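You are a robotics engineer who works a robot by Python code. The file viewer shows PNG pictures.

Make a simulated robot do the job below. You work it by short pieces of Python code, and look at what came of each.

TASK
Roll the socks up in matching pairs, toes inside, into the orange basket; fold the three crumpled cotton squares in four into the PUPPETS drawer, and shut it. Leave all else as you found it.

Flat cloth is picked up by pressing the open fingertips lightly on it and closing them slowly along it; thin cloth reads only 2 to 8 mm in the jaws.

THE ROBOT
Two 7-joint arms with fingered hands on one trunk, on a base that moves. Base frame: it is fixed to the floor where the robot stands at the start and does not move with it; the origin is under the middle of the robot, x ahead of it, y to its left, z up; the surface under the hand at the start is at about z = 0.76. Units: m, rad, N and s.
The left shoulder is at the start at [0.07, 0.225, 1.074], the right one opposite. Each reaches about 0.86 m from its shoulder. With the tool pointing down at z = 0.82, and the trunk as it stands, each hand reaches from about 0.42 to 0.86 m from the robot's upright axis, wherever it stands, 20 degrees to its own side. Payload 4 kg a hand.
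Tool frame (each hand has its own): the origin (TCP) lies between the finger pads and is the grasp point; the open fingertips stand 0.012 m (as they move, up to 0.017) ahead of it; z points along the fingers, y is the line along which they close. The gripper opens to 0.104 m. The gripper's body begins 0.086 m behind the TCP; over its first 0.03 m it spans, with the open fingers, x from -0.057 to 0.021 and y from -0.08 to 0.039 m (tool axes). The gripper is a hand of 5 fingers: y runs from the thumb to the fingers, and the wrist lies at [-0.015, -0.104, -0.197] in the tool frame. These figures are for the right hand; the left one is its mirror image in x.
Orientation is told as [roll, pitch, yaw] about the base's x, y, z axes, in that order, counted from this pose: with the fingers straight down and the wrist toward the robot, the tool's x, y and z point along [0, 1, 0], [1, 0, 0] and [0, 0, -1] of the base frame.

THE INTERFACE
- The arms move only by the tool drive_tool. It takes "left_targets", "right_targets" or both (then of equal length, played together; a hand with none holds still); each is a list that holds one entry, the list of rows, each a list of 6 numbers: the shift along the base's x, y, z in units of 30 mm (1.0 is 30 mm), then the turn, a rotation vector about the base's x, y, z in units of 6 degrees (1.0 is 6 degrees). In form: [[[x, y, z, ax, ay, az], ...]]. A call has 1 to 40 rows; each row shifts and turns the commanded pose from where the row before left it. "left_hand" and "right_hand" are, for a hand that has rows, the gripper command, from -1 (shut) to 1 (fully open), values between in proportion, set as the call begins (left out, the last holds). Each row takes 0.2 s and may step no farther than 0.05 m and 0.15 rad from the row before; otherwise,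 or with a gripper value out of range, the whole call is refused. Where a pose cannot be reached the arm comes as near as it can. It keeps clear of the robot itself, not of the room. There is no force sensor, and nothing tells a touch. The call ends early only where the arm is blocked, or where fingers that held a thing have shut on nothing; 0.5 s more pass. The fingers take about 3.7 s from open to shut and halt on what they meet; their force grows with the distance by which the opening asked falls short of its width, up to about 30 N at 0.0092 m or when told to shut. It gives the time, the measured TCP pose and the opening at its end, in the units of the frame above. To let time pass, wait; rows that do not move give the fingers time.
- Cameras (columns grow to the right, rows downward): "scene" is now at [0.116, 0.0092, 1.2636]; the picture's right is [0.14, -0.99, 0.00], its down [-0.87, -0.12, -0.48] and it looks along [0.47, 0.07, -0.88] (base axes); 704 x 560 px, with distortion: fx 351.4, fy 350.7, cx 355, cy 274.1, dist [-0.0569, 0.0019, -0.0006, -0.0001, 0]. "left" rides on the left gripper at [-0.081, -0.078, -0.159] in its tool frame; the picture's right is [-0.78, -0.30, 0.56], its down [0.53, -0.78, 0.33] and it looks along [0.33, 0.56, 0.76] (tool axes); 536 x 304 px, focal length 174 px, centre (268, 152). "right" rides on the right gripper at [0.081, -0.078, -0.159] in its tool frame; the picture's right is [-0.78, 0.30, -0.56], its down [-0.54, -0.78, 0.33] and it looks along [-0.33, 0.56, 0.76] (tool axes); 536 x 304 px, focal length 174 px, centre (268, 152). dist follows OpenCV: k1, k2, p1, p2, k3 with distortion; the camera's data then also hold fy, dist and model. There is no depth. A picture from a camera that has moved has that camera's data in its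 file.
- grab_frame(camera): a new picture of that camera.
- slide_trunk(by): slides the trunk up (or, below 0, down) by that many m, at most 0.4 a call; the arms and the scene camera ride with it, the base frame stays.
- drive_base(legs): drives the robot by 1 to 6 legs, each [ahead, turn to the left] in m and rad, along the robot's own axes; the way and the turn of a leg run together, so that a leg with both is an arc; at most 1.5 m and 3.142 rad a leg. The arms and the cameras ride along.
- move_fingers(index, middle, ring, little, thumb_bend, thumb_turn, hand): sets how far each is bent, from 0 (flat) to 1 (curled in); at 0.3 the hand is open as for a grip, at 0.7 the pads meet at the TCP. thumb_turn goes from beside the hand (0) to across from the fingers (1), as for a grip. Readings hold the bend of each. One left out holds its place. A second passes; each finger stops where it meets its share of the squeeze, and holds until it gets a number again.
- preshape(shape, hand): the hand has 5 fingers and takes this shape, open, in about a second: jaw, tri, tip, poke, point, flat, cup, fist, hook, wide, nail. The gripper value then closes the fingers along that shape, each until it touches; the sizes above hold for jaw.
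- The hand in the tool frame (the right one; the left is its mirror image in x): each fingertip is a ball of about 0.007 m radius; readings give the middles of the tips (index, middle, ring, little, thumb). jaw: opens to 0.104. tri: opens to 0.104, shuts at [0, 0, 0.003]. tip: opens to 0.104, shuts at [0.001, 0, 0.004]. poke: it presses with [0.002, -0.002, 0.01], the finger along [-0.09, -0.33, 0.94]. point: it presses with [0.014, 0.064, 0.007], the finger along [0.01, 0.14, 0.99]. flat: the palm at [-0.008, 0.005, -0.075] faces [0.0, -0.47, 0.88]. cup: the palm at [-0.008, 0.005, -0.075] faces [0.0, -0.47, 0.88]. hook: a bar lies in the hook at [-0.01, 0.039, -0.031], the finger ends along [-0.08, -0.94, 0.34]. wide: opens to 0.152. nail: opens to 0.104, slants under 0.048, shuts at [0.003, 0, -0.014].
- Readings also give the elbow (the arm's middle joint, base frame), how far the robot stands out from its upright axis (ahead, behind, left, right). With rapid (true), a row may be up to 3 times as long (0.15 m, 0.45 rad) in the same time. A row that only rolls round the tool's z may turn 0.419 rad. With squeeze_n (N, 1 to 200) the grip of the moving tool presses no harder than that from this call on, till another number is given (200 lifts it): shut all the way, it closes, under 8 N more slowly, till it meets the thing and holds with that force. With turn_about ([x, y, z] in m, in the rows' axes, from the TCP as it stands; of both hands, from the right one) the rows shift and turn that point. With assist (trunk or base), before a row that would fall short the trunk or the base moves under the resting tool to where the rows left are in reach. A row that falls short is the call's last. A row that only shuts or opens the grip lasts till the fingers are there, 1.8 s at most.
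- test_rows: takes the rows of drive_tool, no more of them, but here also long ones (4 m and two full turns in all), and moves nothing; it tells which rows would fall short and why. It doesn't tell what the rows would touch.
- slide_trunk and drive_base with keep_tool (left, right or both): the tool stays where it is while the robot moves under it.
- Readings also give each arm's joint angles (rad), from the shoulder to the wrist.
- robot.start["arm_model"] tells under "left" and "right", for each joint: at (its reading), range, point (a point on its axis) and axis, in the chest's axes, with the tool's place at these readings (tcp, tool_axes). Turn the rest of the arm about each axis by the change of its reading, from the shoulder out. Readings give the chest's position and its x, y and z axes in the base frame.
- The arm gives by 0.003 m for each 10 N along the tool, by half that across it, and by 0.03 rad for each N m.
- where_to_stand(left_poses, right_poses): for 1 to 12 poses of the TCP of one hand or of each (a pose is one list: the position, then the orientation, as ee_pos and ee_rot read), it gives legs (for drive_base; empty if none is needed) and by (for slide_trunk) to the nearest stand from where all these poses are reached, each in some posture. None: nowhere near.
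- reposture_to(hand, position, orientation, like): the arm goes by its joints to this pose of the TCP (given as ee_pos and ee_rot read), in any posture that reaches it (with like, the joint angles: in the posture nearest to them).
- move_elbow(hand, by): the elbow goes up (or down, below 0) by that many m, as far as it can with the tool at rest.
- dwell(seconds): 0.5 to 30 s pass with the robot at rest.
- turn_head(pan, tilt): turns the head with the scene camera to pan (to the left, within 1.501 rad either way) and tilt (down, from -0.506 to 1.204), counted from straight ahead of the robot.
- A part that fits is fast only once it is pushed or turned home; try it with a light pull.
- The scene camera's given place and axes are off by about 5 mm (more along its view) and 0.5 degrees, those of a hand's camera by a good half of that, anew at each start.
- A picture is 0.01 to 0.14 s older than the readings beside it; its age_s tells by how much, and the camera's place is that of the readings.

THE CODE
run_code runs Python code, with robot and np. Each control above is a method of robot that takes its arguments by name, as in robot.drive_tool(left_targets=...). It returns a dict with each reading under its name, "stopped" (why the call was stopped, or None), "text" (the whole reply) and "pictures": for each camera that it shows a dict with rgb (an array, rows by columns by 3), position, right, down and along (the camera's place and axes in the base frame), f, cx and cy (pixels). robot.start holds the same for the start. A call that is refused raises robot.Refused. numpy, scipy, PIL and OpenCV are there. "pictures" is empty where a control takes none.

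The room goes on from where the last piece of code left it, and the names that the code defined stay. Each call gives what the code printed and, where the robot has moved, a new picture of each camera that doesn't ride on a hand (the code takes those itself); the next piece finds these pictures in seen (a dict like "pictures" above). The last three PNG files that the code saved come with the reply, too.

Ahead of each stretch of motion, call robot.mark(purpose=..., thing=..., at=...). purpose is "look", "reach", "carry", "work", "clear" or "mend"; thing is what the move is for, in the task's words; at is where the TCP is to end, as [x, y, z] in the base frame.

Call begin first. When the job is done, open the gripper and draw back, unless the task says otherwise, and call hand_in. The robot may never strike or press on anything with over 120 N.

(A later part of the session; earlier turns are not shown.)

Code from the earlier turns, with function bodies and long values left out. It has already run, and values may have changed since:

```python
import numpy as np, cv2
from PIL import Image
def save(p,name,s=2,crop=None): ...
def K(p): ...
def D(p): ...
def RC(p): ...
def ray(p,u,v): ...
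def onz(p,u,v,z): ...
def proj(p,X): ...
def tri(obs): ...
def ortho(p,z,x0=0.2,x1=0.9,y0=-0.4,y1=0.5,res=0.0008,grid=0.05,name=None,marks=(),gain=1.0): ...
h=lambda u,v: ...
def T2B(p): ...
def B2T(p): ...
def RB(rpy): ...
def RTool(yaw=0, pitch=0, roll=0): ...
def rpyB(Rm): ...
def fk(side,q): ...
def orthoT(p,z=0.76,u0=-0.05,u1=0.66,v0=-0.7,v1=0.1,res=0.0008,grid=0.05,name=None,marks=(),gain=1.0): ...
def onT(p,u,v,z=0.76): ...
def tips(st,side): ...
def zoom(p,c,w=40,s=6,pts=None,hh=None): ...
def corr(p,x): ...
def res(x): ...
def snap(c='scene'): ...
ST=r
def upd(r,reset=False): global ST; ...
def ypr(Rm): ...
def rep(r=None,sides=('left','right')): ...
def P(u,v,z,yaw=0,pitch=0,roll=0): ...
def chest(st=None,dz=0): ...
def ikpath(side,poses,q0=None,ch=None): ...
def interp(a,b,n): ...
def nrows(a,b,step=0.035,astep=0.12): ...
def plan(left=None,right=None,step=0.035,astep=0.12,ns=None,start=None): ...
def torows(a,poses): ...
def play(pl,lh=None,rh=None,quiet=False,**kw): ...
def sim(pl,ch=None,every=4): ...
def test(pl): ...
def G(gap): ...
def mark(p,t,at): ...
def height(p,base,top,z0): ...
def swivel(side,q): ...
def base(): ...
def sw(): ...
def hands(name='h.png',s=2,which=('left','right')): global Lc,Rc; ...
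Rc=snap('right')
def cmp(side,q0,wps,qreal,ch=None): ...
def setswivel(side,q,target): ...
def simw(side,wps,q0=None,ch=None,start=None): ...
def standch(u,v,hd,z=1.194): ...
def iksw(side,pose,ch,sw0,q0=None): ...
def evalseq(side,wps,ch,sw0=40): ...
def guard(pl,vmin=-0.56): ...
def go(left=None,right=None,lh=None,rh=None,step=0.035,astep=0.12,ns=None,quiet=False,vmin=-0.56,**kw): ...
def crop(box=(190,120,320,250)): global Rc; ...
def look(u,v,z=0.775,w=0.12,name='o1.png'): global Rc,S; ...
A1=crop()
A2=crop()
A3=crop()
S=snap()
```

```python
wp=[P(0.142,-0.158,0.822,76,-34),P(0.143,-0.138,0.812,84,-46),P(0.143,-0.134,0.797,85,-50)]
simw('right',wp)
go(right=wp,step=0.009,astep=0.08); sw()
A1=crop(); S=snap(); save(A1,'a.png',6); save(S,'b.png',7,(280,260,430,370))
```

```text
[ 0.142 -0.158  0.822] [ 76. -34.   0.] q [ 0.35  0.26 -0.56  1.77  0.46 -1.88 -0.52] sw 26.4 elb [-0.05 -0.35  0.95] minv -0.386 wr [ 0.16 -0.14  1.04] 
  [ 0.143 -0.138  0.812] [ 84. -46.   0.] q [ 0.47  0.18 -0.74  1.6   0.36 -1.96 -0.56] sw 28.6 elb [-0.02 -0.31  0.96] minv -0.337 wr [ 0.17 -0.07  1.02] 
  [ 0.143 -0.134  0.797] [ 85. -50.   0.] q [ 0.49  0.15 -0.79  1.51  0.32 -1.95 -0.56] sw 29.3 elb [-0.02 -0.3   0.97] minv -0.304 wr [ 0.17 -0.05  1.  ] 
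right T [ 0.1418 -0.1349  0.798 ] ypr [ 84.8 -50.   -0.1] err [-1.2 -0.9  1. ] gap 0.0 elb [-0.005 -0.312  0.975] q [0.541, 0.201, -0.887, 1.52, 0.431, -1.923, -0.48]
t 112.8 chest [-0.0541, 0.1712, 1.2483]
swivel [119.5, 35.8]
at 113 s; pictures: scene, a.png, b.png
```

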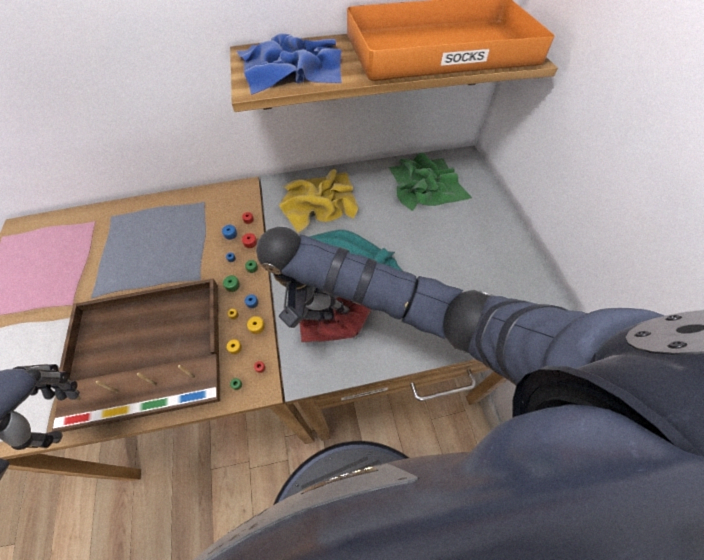

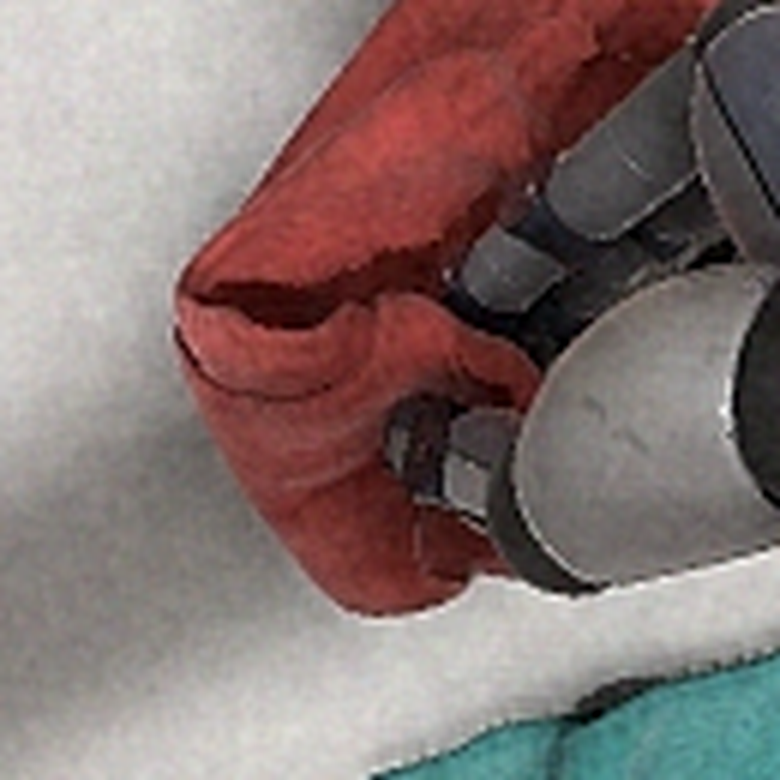

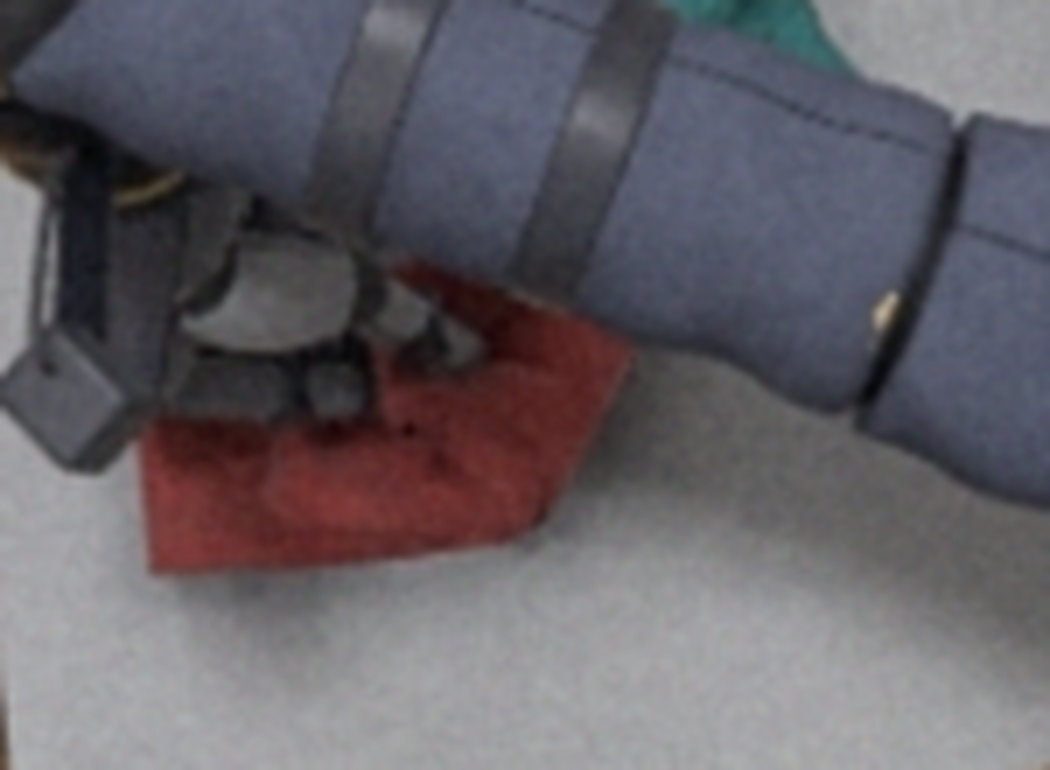

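```python
mark('clear','red socks',P(0.143,-0.12,0.84))
go(right=[P(0.143,-0.131,0.802,85,-48),P(0.143,-0.115,0.835,85,-36)],ns=[5,3],rh=G(0.035),quiet=True)
mark('reach','red socks',P(0.138,-0.165,0.78))
go(right=[P(0.135,-0.165,0.845,80,10)],ns=[7],rh=G(0.055))
look(0.135,-0.13,z=0.778); save(crop((170,110,320,260)),'a.png',6)
```

```text
right T [ 0.1339 -0.166   0.8449] ypr [80.1 10.   0.1] err [-1.1 -1.  -0.1] gap 0.0543 elb [-0.135 -0.468  0.975] q [0.021, 0.602, -0.255, 1.965, 1.197, -1.201, -0.85]
t 116.7 chest [-0.054, 0.1714, 1.2488]
at 117 s; pictures: scene, o1.png, a.png
```

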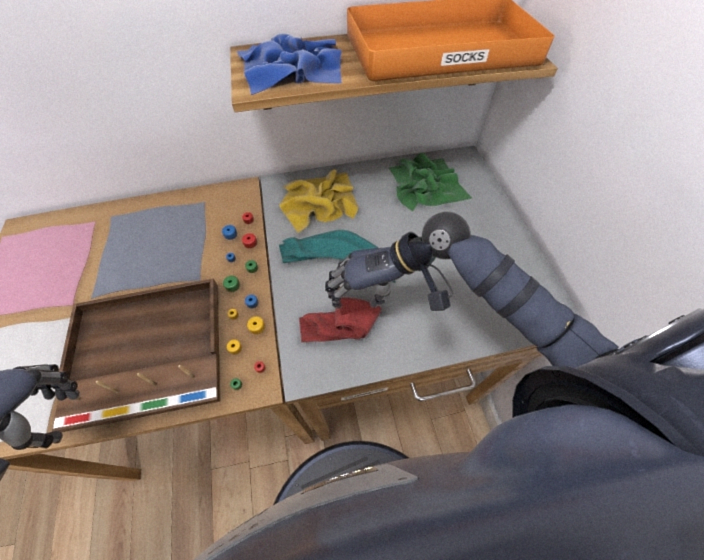

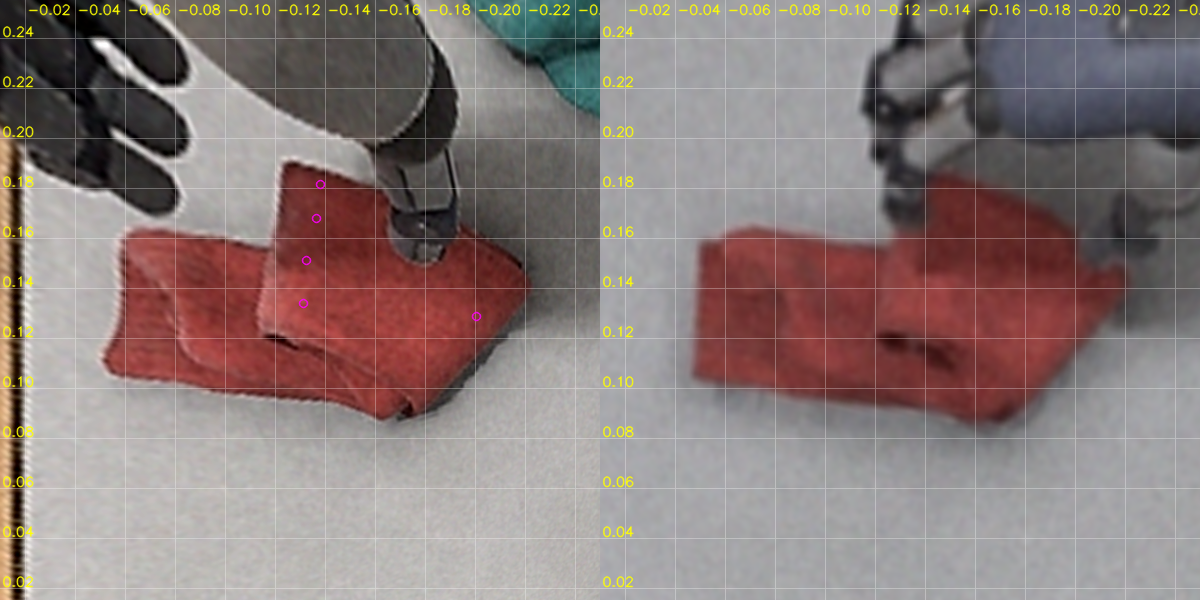

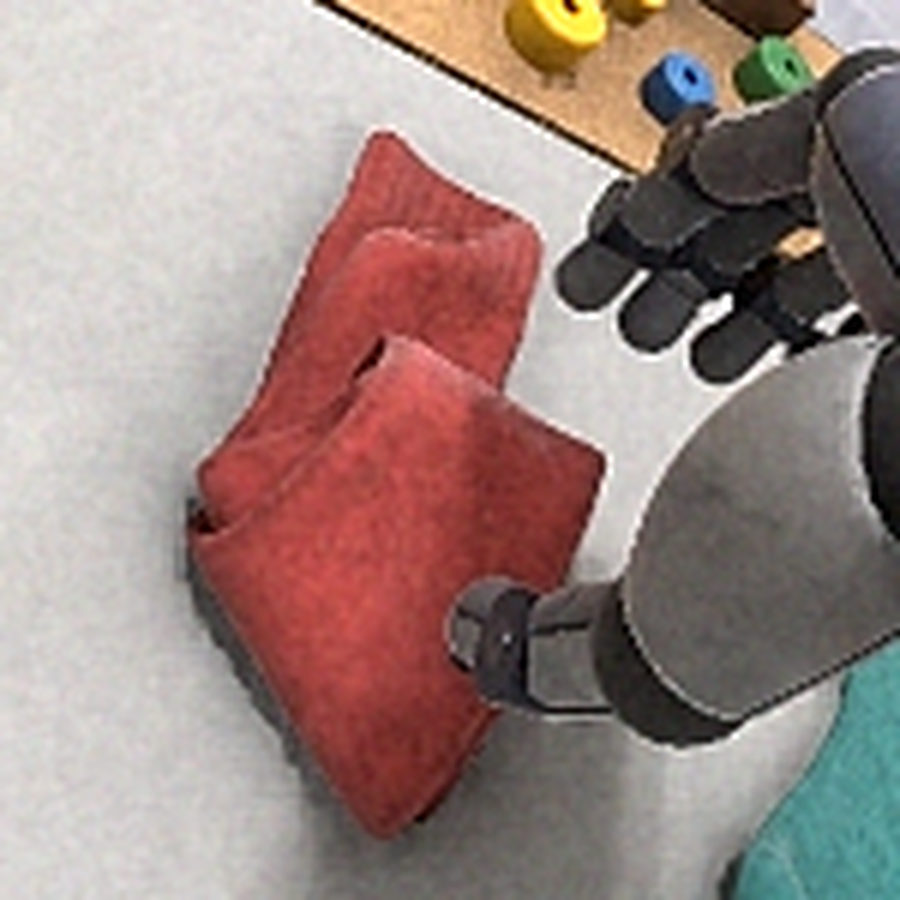

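```python
go(right=[P(0.124,-0.186,0.808,66,10),P(0.124,-0.186,0.7755,66,10)],step=[0.014,0.008],rh=G(0.04),quiet=True)
A1=crop()
mark('work','red socks',P(0.128,-0.075,0.80))
go(right=[P(0.127,-0.178,0.7745,66,12)],ns=[7],rh=-1,squeeze_n=15)
A2=crop()
go(right=[P(0.128,-0.172,0.797,68,6),P(0.129,-0.142,0.818,76,-12)],step=0.01,astep=0.1)
A3=crop(); save(np.hstack([A1,A2,A3]),'a.png',4)
S=snap(); save(S,'b.png',7,(280,260,430,370))
```

```text
right T [ 0.1264 -0.1782  0.7789] ypr [65.8 12.1 -0.3] err [-0.6 -0.2  4.4] gap 0.0049 elb [-0.196 -0.456  0.962] q [-0.185, 0.522, -0.199, 1.906, 1.058, -0.935, -0.845]
t 121.0 chest [-0.0548, 0.1712, 1.2482]
right T [ 0.1286 -0.1429  0.8189] ypr [ 75.8 -12.   -0.4] err [-0.4 -0.9  0.9] gap 0.0003 elb [-0.093 -0.412  0.957] q [0.194, 0.447, -0.485, 1.95, 0.724, -1.496, -0.513]
t 123.2 chest [-0.054, 0.1717, 1.2491]
at 123 s; pictures: scene, a.png, b.png
```

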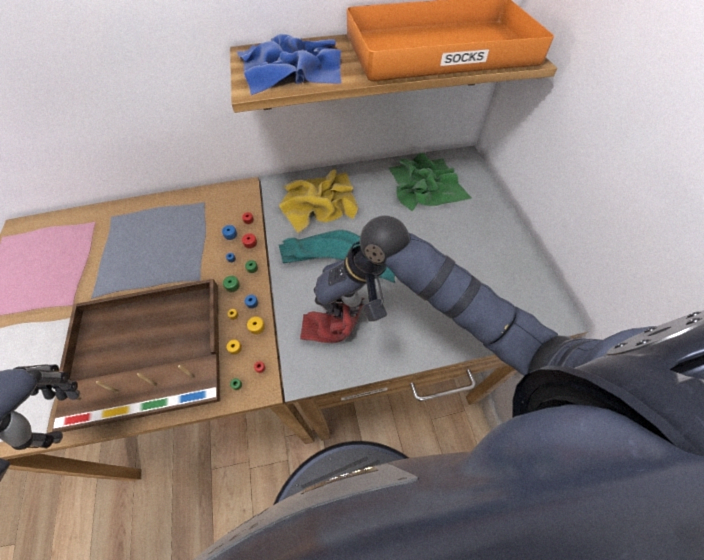

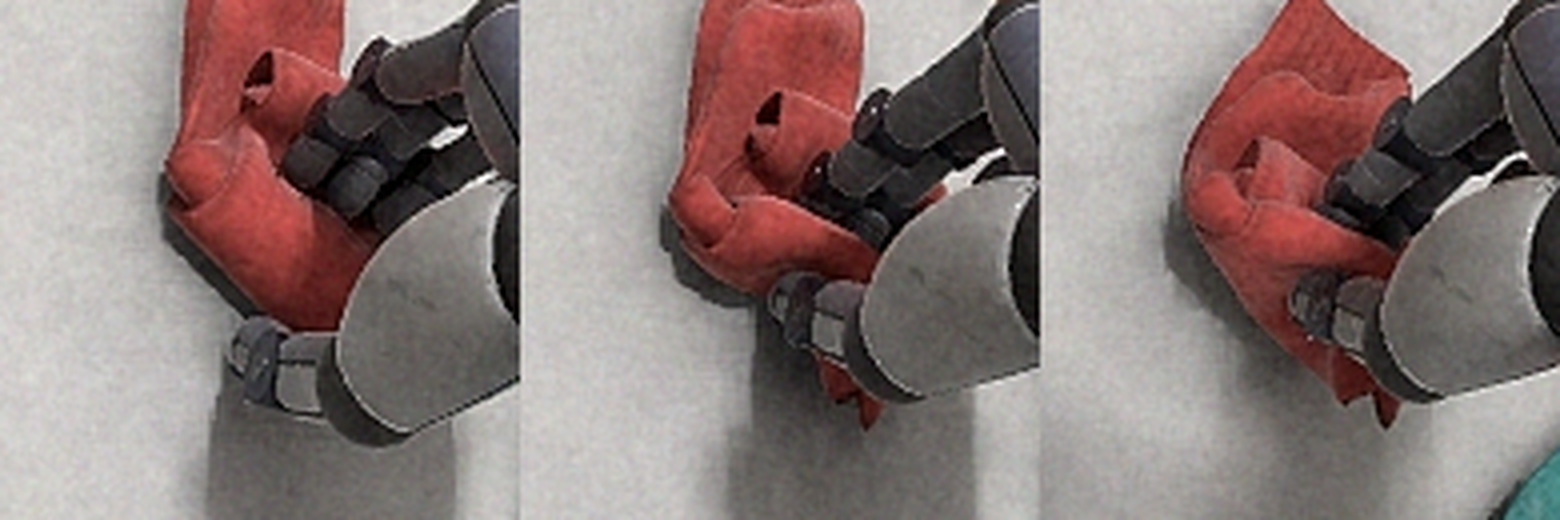

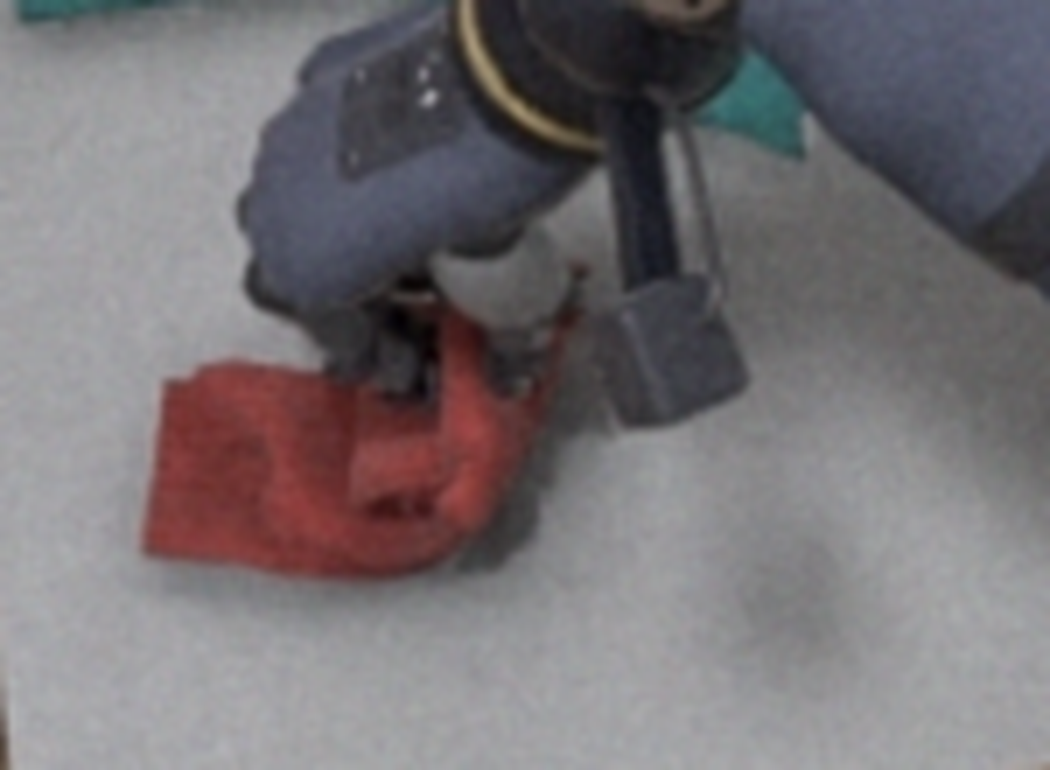

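```python
go(right=[P(0.129,-0.112,0.822,84,-26),P(0.128,-0.088,0.812,90,-36),P(0.128,-0.082,0.797,90,-38)],step=0.009,astep=0.08)
A1=crop()
mark('clear','red socks',P(0.128,-0.10,0.85))
go(right=[P(0.128,-0.080,0.801,90,-36),P(0.128,-0.075,0.838,90,-25)],ns=[5,3],rh=G(0.032),quiet=True)
go(right=[P(0.135,-0.13,0.865,80,8)],ns=[6],rh=G(0.05))
look(0.135,-0.11,z=0.78); save(np.hstack([A1,crop()]),'a.png',5)
```

```text
right T [ 0.1278 -0.0831  0.7976] ypr [ 90.1 -38.   -0.2] err [-0.2 -1.1  0.6] gap 0.0003 elb [-0.002 -0.317  0.979] q [0.555, 0.222, -0.953, 1.602, 0.567, -1.763, -0.452]
t 125.7 chest [-0.0541, 0.1716, 1.2492]
right T [ 0.1346 -0.1313  0.8652] ypr [80.1  8.   0.1] err [-0.4 -1.3  0.2] gap 0.0494 elb [-0.106 -0.456  0.975] q [0.131, 0.583, -0.375, 2.011, 1.101, -1.23, -0.681]
t 129.8 chest [-0.0539, 0.1715, 1.2492]
at 130 s; pictures: scene, o1.png, a.png
```

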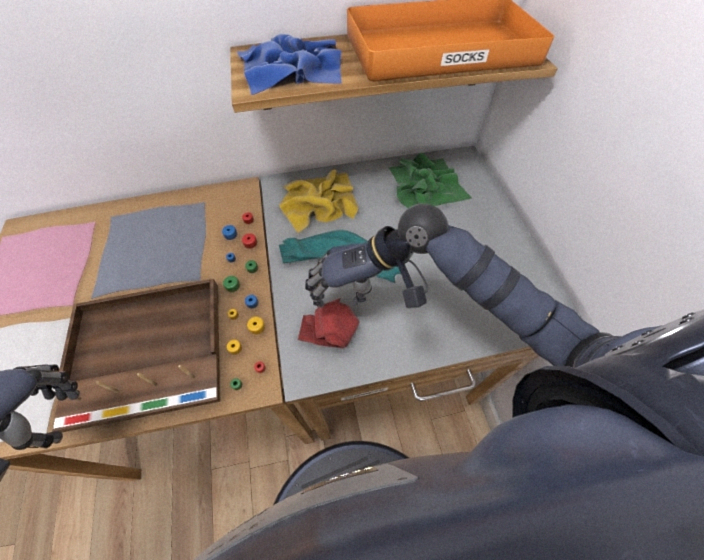

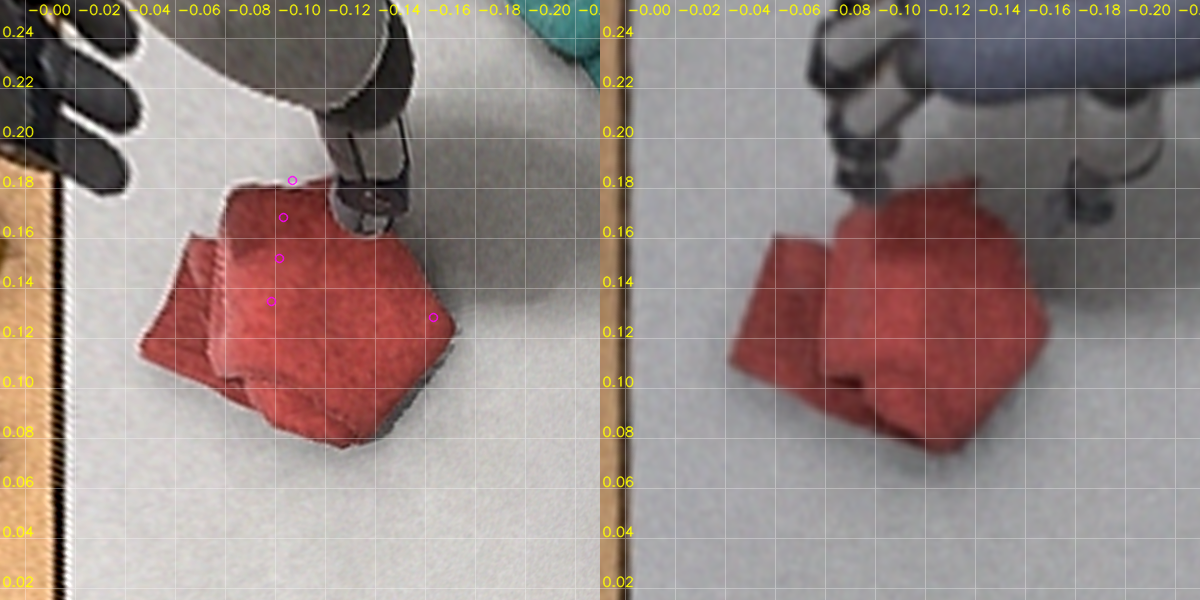

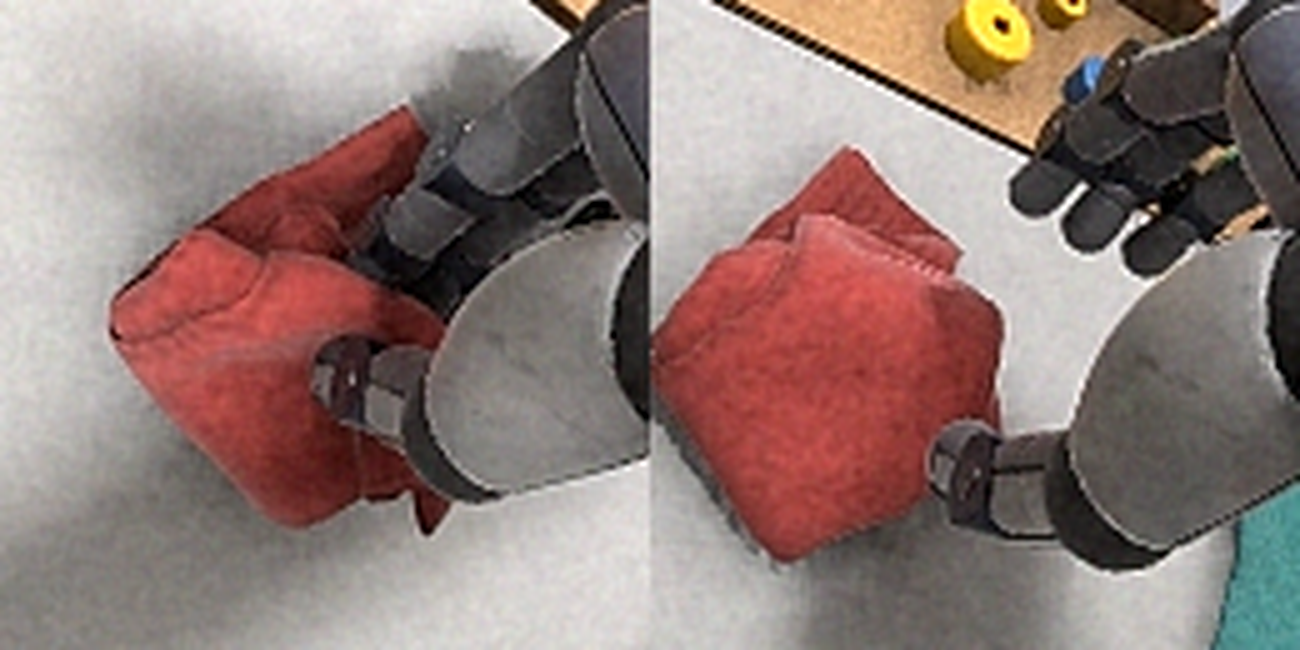

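```python
mark('reach','teal socks',P(0.235,-0.265,0.78))
go(right=[P(0.225,-0.275,0.835,40,0)],step=0.03,rh=G(0.03)); sw()
look(0.28,-0.22,z=0.765); save(crop((170,90,320,240)),'a.png',6)
```

```text
right T [ 0.2242 -0.2767  0.8359] ypr [40.   0.3  0.1] err [-0.8 -1.7  0.9] gap 0.0317 elb [-0.127 -0.478  0.983] q [0.037, 0.635, -0.119, 1.878, 0.817, -1.154, -0.267]
t 131.5 chest [-0.0542, 0.1711, 1.2487]
swivel [119.5, 44.2]
at 131 s; pictures: scene, o1.png, a.png
```

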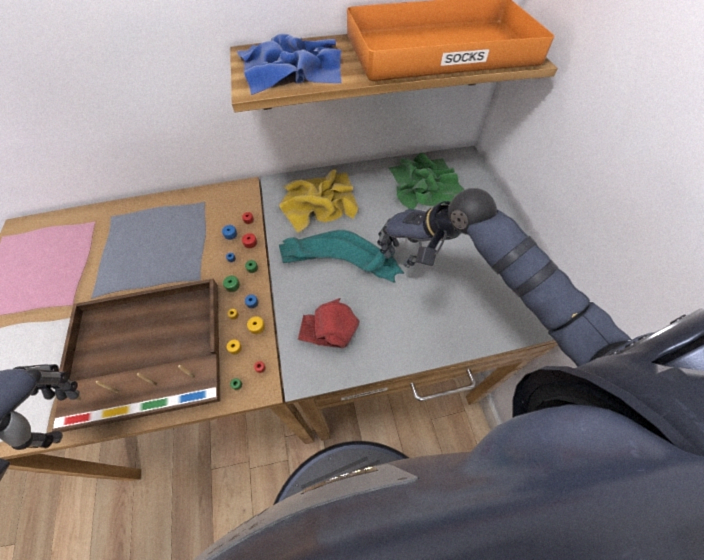

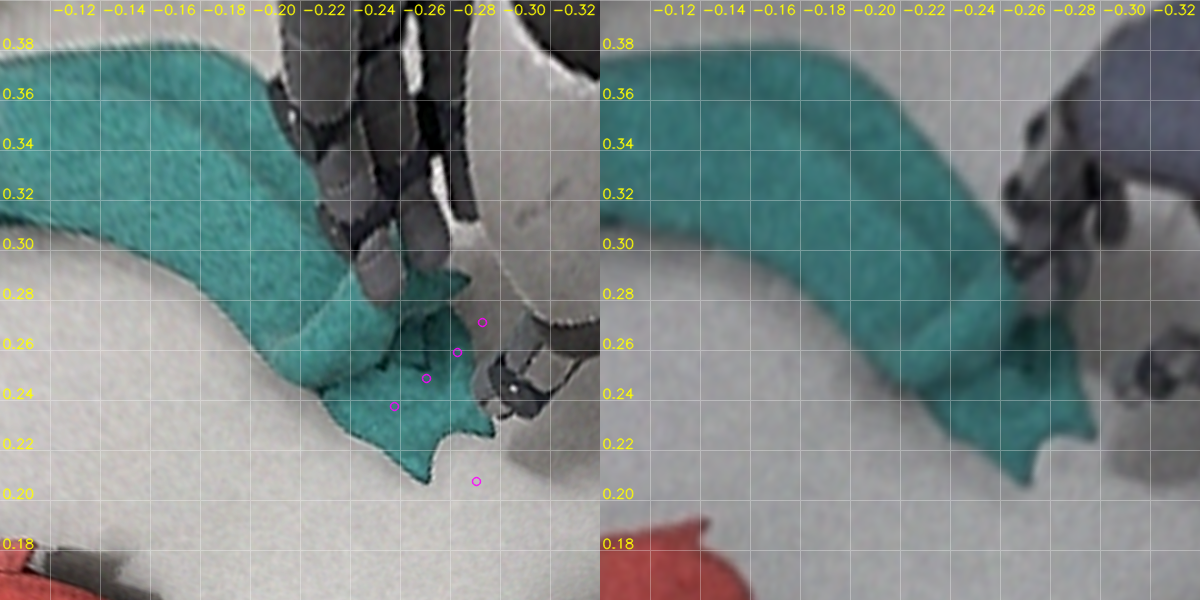

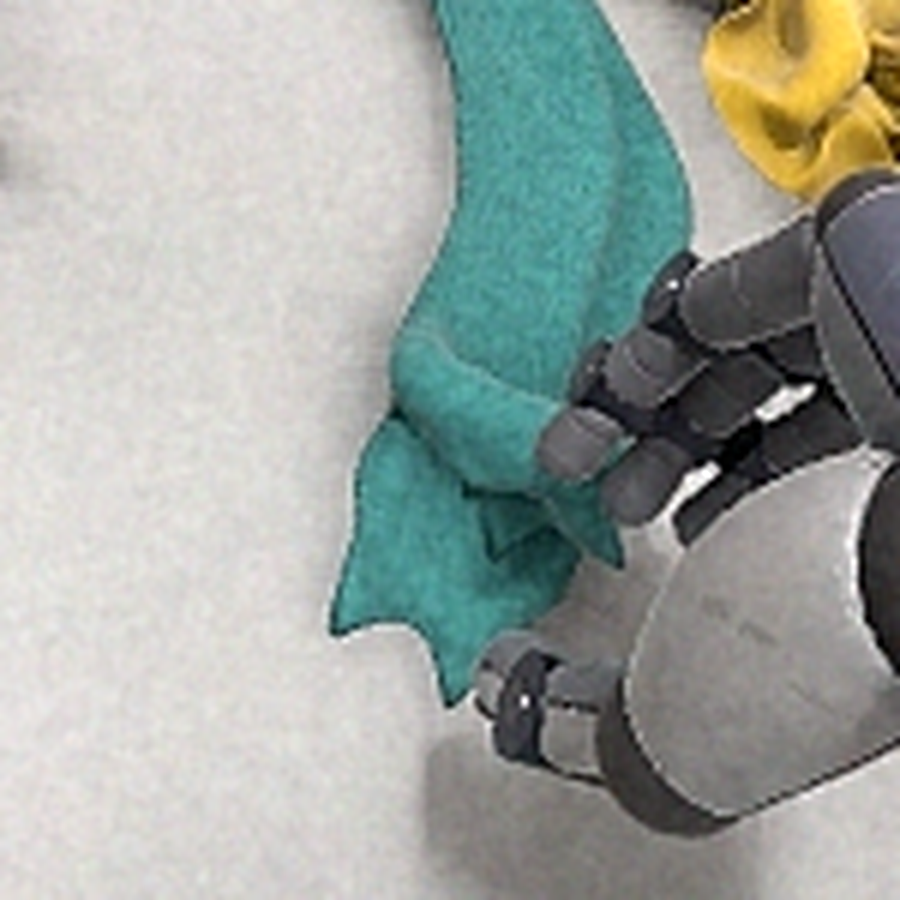

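```python
def dirv(yaw): return np.array([np.cos(np.radians(yaw)),np.sin(np.radians(yaw))])
th=np.array([0.265,-0.272]); c0=th+0.024*dirv(42); f=th+0.048*dirv(42)
go(right=[P(*c0,0.80,42,0),P(*c0,0.7735,42,0)],step=[0.025,0.009])
A1=crop()
mark('work','teal socks',P(0.262,-0.26,0.773))
c1=f-0.042*dirv(28)
go(right=[P(*c1,0.772,28,0)],ns=[7],rh=G(0.068))
A2=crop()
go(right=[P(*c1,0.80,30,0),P(0.238,-0.268,0.82,38,0)],step=0.015)
look(0.28,-0.22,z=0.765); save(np.hstack([A1,A2,crop()]),'a.png',4)
```

```text
right T [ 0.2829 -0.2572  0.7742] ypr [41.8  0.2 -0.1] err [ 0.  -1.2  0.7] gap 0.0317 elb [-0.081 -0.437  0.972] q [0.225, 0.524, -0.248, 1.517, 0.817, -1.023, -0.442]
t 132.9 chest [-0.0538, 0.1713, 1.2487]
right T [ 0.2631 -0.2608  0.7736] ypr [28.1  0.3  0.1] err [-0.5 -1.2  1.6] gap 0.0676 elb [-0.117 -0.424  0.955] q [0.103, 0.457, -0.166, 1.656, 0.565, -1.033, -0.155]
t 134.9 chest [-0.0543, 0.1712, 1.249]
right T [ 0.237  -0.2684  0.8214] ypr [37.7  0.1 -0.3] err [-1.  -0.4  1.4] gap 0.0679 elb [-0.122 -0.461  0.973] q [0.07, 0.578, -0.141, 1.822, 0.742, -1.14, -0.25]
t 136.4 chest [-0.0541, 0.1709, 1.249]
at 136 s; pictures: scene, o1.png, a.png
```

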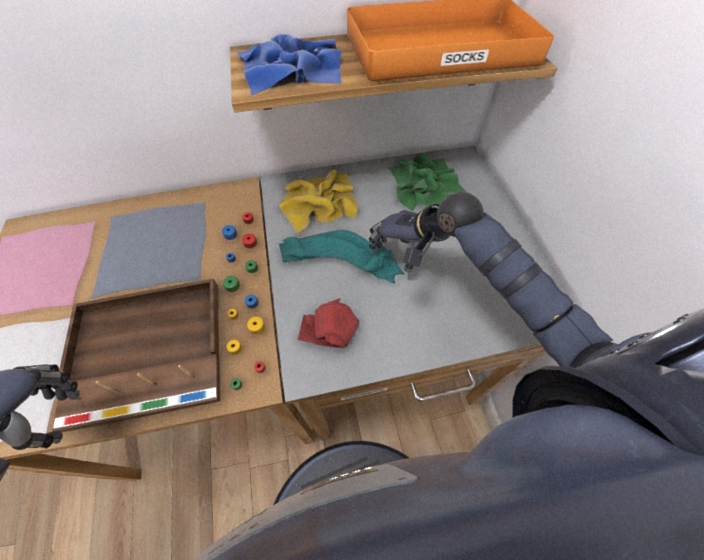

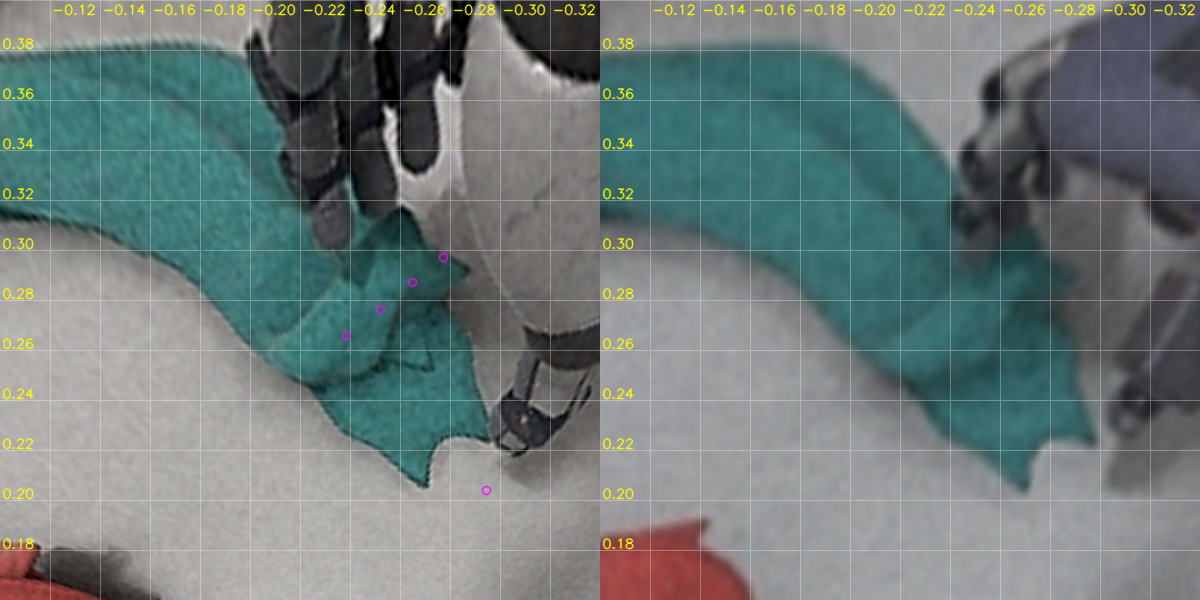

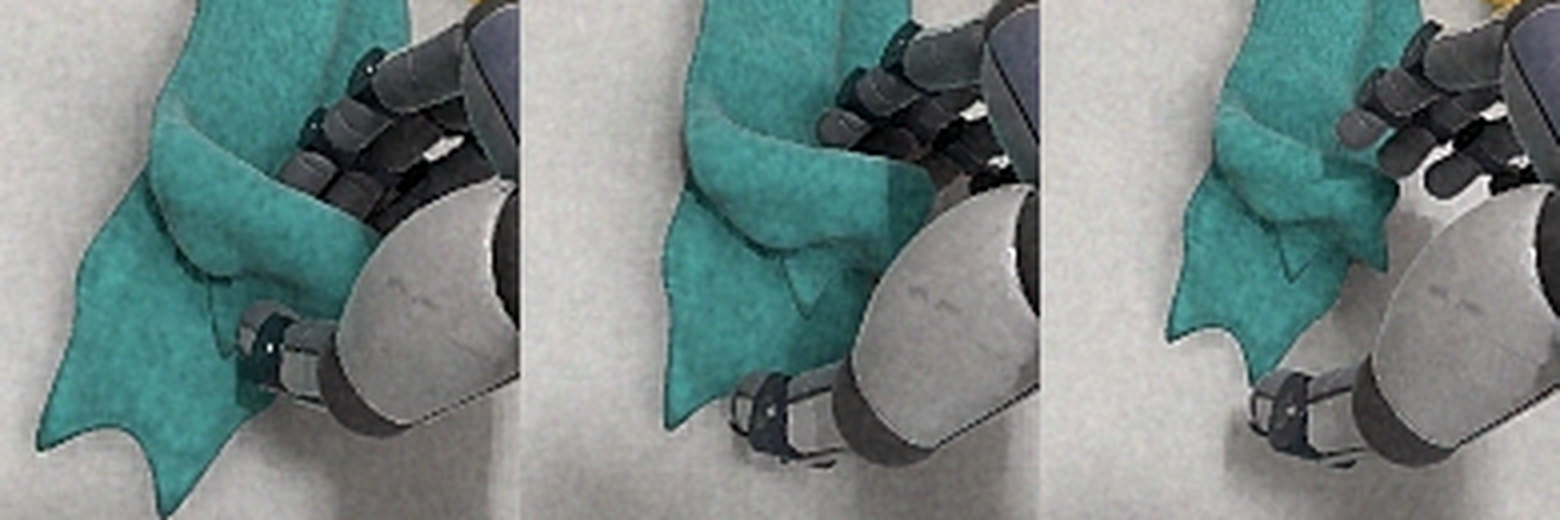

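```python
mark('reach','teal socks',P(0.24,-0.263,0.77))
go(right=[P(0.240,-0.2625,0.80,38,0),P(0.240,-0.2625,0.782,38,0),P(0.240,-0.2625,0.771,38,0)],ns=[7,2,2],rh=G(0.027))
A1=crop()
mark('work','teal socks',P(0.29,-0.225,0.79))
go(right=[P(0.245,-0.2585,0.771,38,0)],ns=[6],rh=-1,squeeze_n=15)
A2=crop()
go(right=[P(0.246,-0.258,0.786,38,0),P(0.260,-0.247,0.804,38,-18)],step=0.01,astep=0.1)
A3=crop(); save(np.hstack([A1,A2,A3]),'a.png',4)
S=snap(); save(S,'b.png',7,(290,200,440,310))
```

```text
right T [ 0.2399 -0.2635  0.7742] ypr [38.1  0.5 -0.1] err [-0.1 -1.   3.2] gap 0.0276 elb [-0.126 -0.449  0.965] q [0.061, 0.536, -0.183, 1.691, 0.735, -1.014, -0.325]
t 139.2 chest [-0.0549, 0.1711, 1.2491]
right T [ 0.2447 -0.2594  0.7747] ypr [38.1  0.4 -0.1] err [-0.3 -0.9  3.7] gap 0.0 elb [-0.12  -0.445  0.965] q [0.082, 0.527, -0.194, 1.677, 0.726, -1.021, -0.321]
t 141.0 chest [-0.0548, 0.1712, 1.249]
right T [ 0.259  -0.2477  0.8047] ypr [ 38.  -18.2  -0.1] err [-1.  -0.7  0.7] gap 0.0 elb [-0.039 -0.416  0.982] q [0.38, 0.482, -0.353, 1.562, 0.632, -1.44, -0.182]
t 143.0 chest [-0.0538, 0.1716, 1.249]
at 143 s; pictures: scene, a.png, b.png
```

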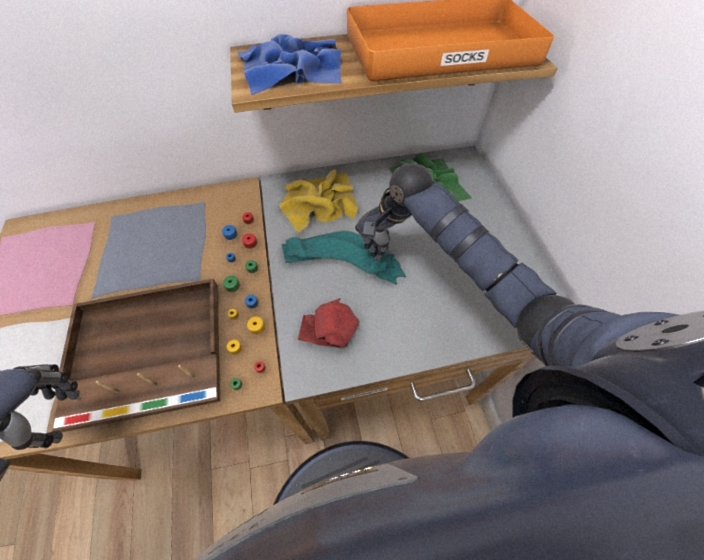

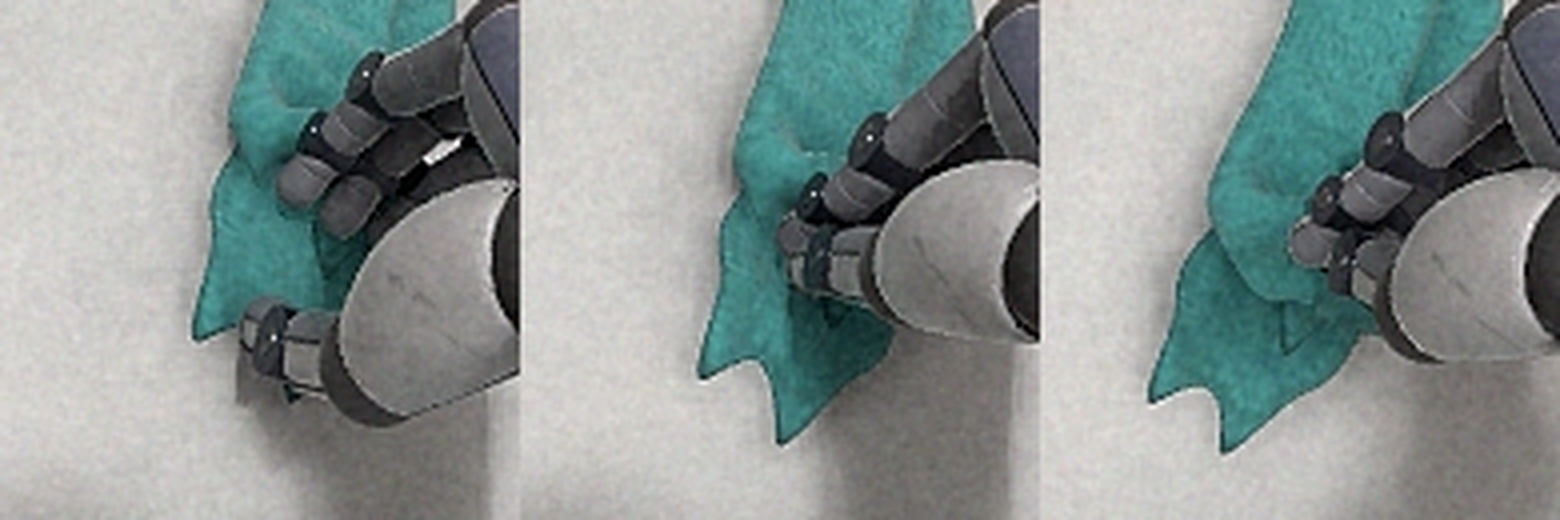

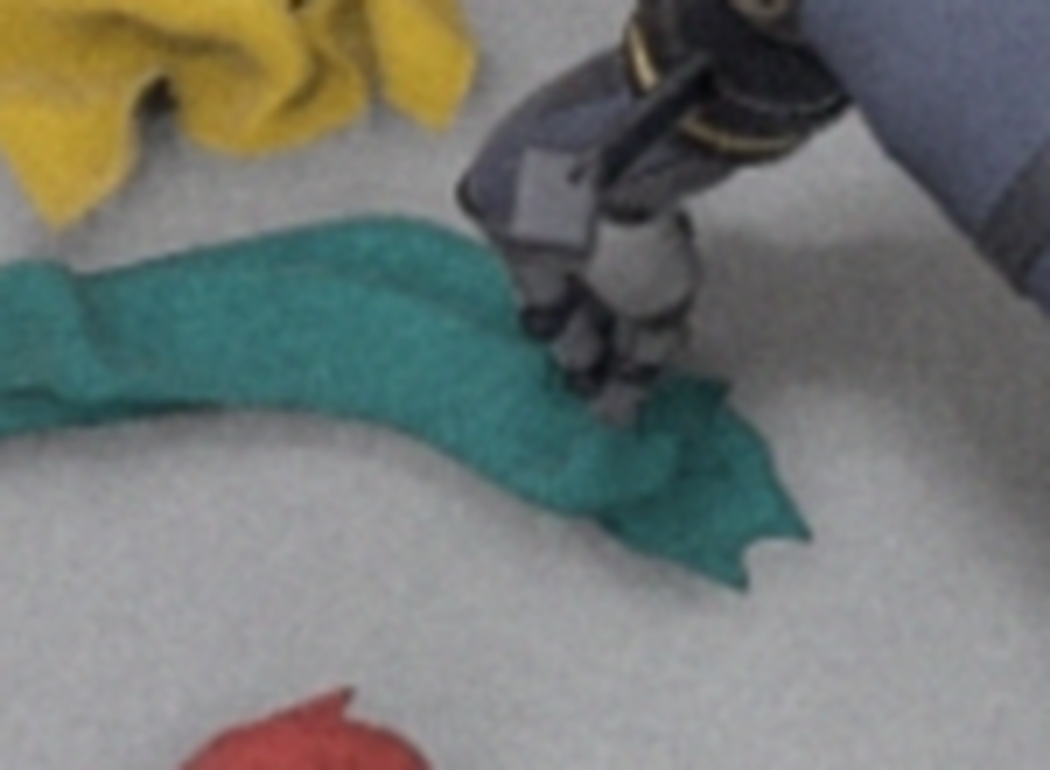

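```python
mark('mend','teal socks',P(0.243,-0.262,0.772))
go(right=[P(0.238,-0.268,0.80,38,6)],ns=[5],rh=G(0.03))
look(0.27,-0.24,z=0.763,w=0.09); print(ST['right_fingertips'])
```

```text
right T [ 0.2372 -0.2687  0.8011] ypr [38.1  6.   0.1] err [-0.8 -0.7  1.1] gap 0.0302 elb [-0.143 -0.461  0.968] q [-0.01, 0.564, -0.108, 1.784, 0.805, -0.969, -0.354]
t 144.6 chest [-0.0542, 0.1709, 1.2482]
[[0.0069, 0.0228, 0.004], [-0.0111, 0.022, 0.004], [-0.0287, 0.0215, 0.0013], [-0.0428, 0.0244, -0.0123], [-0.0016, -0.0243, 0.0027]]
at 145 s; pictures: scene, o1.png
```

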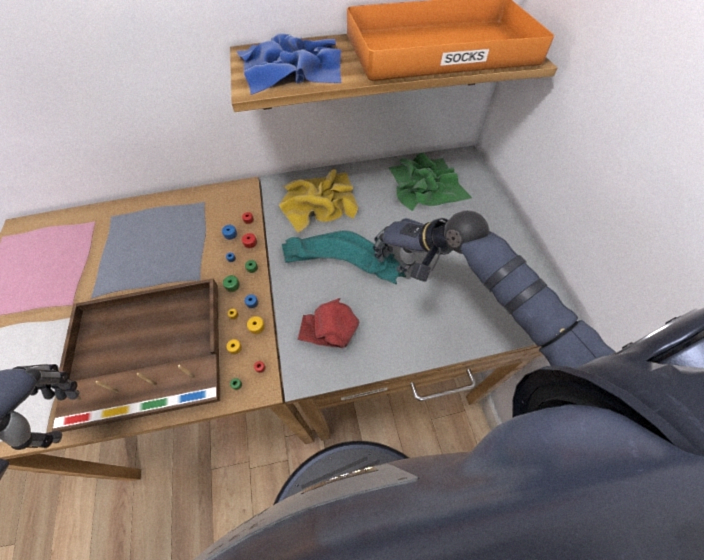

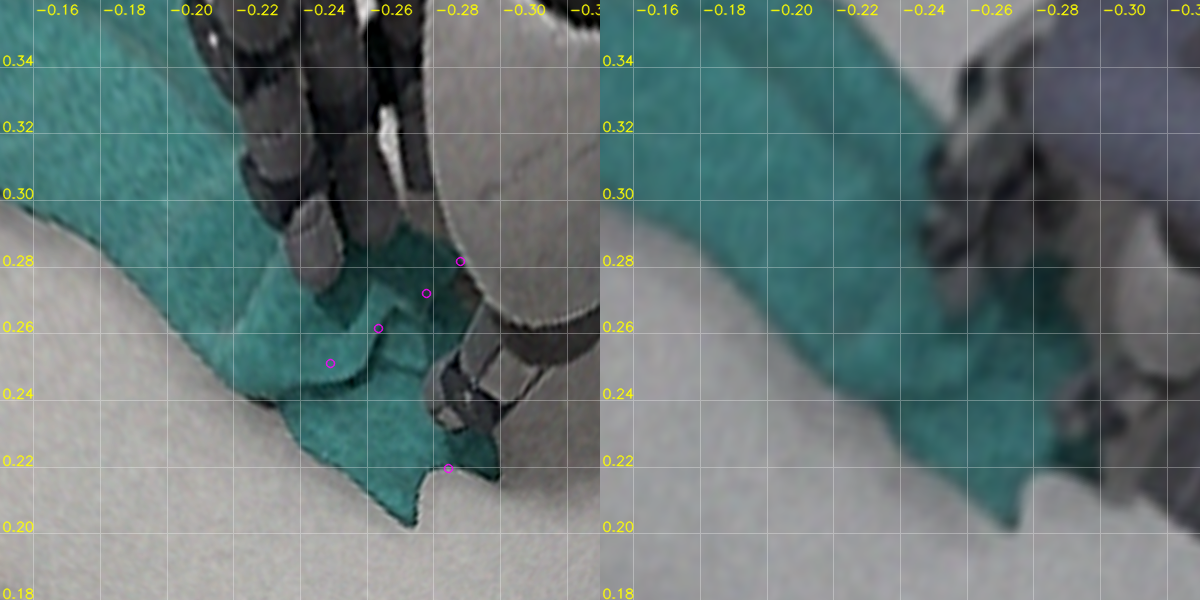

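```python
go(right=[P(0.246,-0.261,0.785,38,8),P(0.246,-0.261,0.774,38,8)],step=[0.012,0.006])
A1=crop()
go(right=[P(0.250,-0.258,0.772,38,8)],ns=[6],rh=-1,squeeze_n=15)
A2=crop()
save(np.hstack([A1,A2]),'a.png',5)
```

```text
right T [ 0.2454 -0.262   0.7765] ypr [37.8  8.  -0.2] err [-0.6 -1.   2.5] gap 0.0283 elb [-0.144 -0.451  0.962] q [-0.003, 0.527, -0.133, 1.698, 0.808, -0.871, -0.414]
t 145.8 chest [-0.0549, 0.1711, 1.2483]
right T [ 0.249  -0.2588  0.7759] ypr [37.9  8.  -0.2] err [-1.  -0.8  3.9] gap 0.0 elb [-0.14  -0.448  0.961] q [0.01, 0.52, -0.14, 1.686, 0.801, -0.871, -0.412]
t 149.5 chest [-0.0551, 0.171, 1.2482]
at 150 s; pictures: scene, a.png
```

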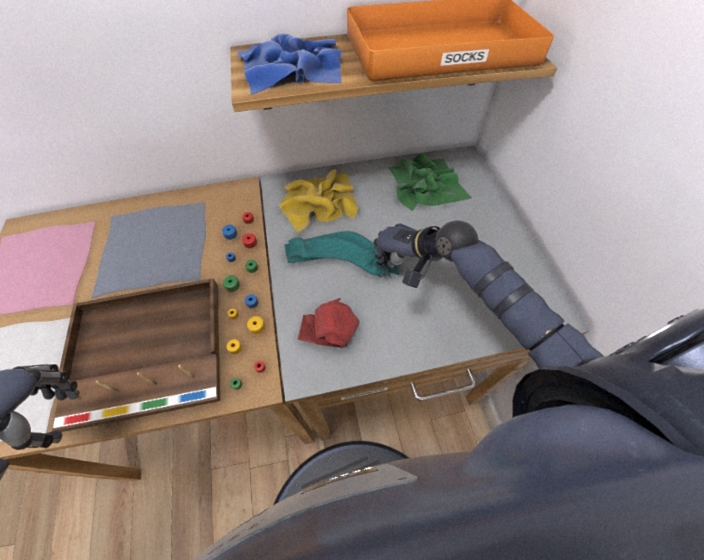

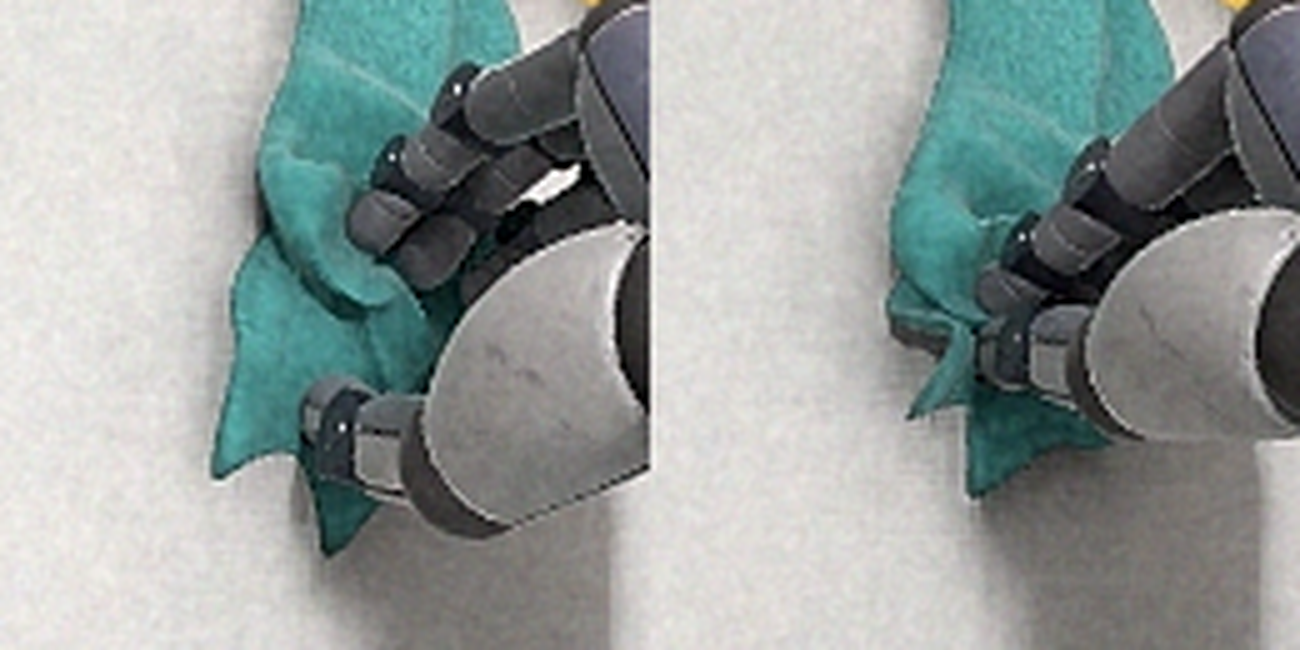

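```python
mark('work','teal socks',P(0.295,-0.222,0.79))
go(right=[P(0.251,-0.257,0.788,38,4),P(0.266,-0.245,0.806,38,-18)],step=0.01,astep=0.1)
A1=crop(); save(A1,'a.png',5)
S=snap(); save(S,'b.png',7,(290,200,440,310))
```

```text
right T [ 0.2653 -0.2461  0.8062] ypr [ 37.8 -18.    0.2] err [-0.7 -1.1  0.2] gap 0.0 elb [-0.035 -0.412  0.982] q [0.4, 0.471, -0.346, 1.538, 0.632, -1.443, -0.19]
t 151.2 chest [-0.0539, 0.1715, 1.2482]
at 151 s; pictures: scene, a.png, b.png
```

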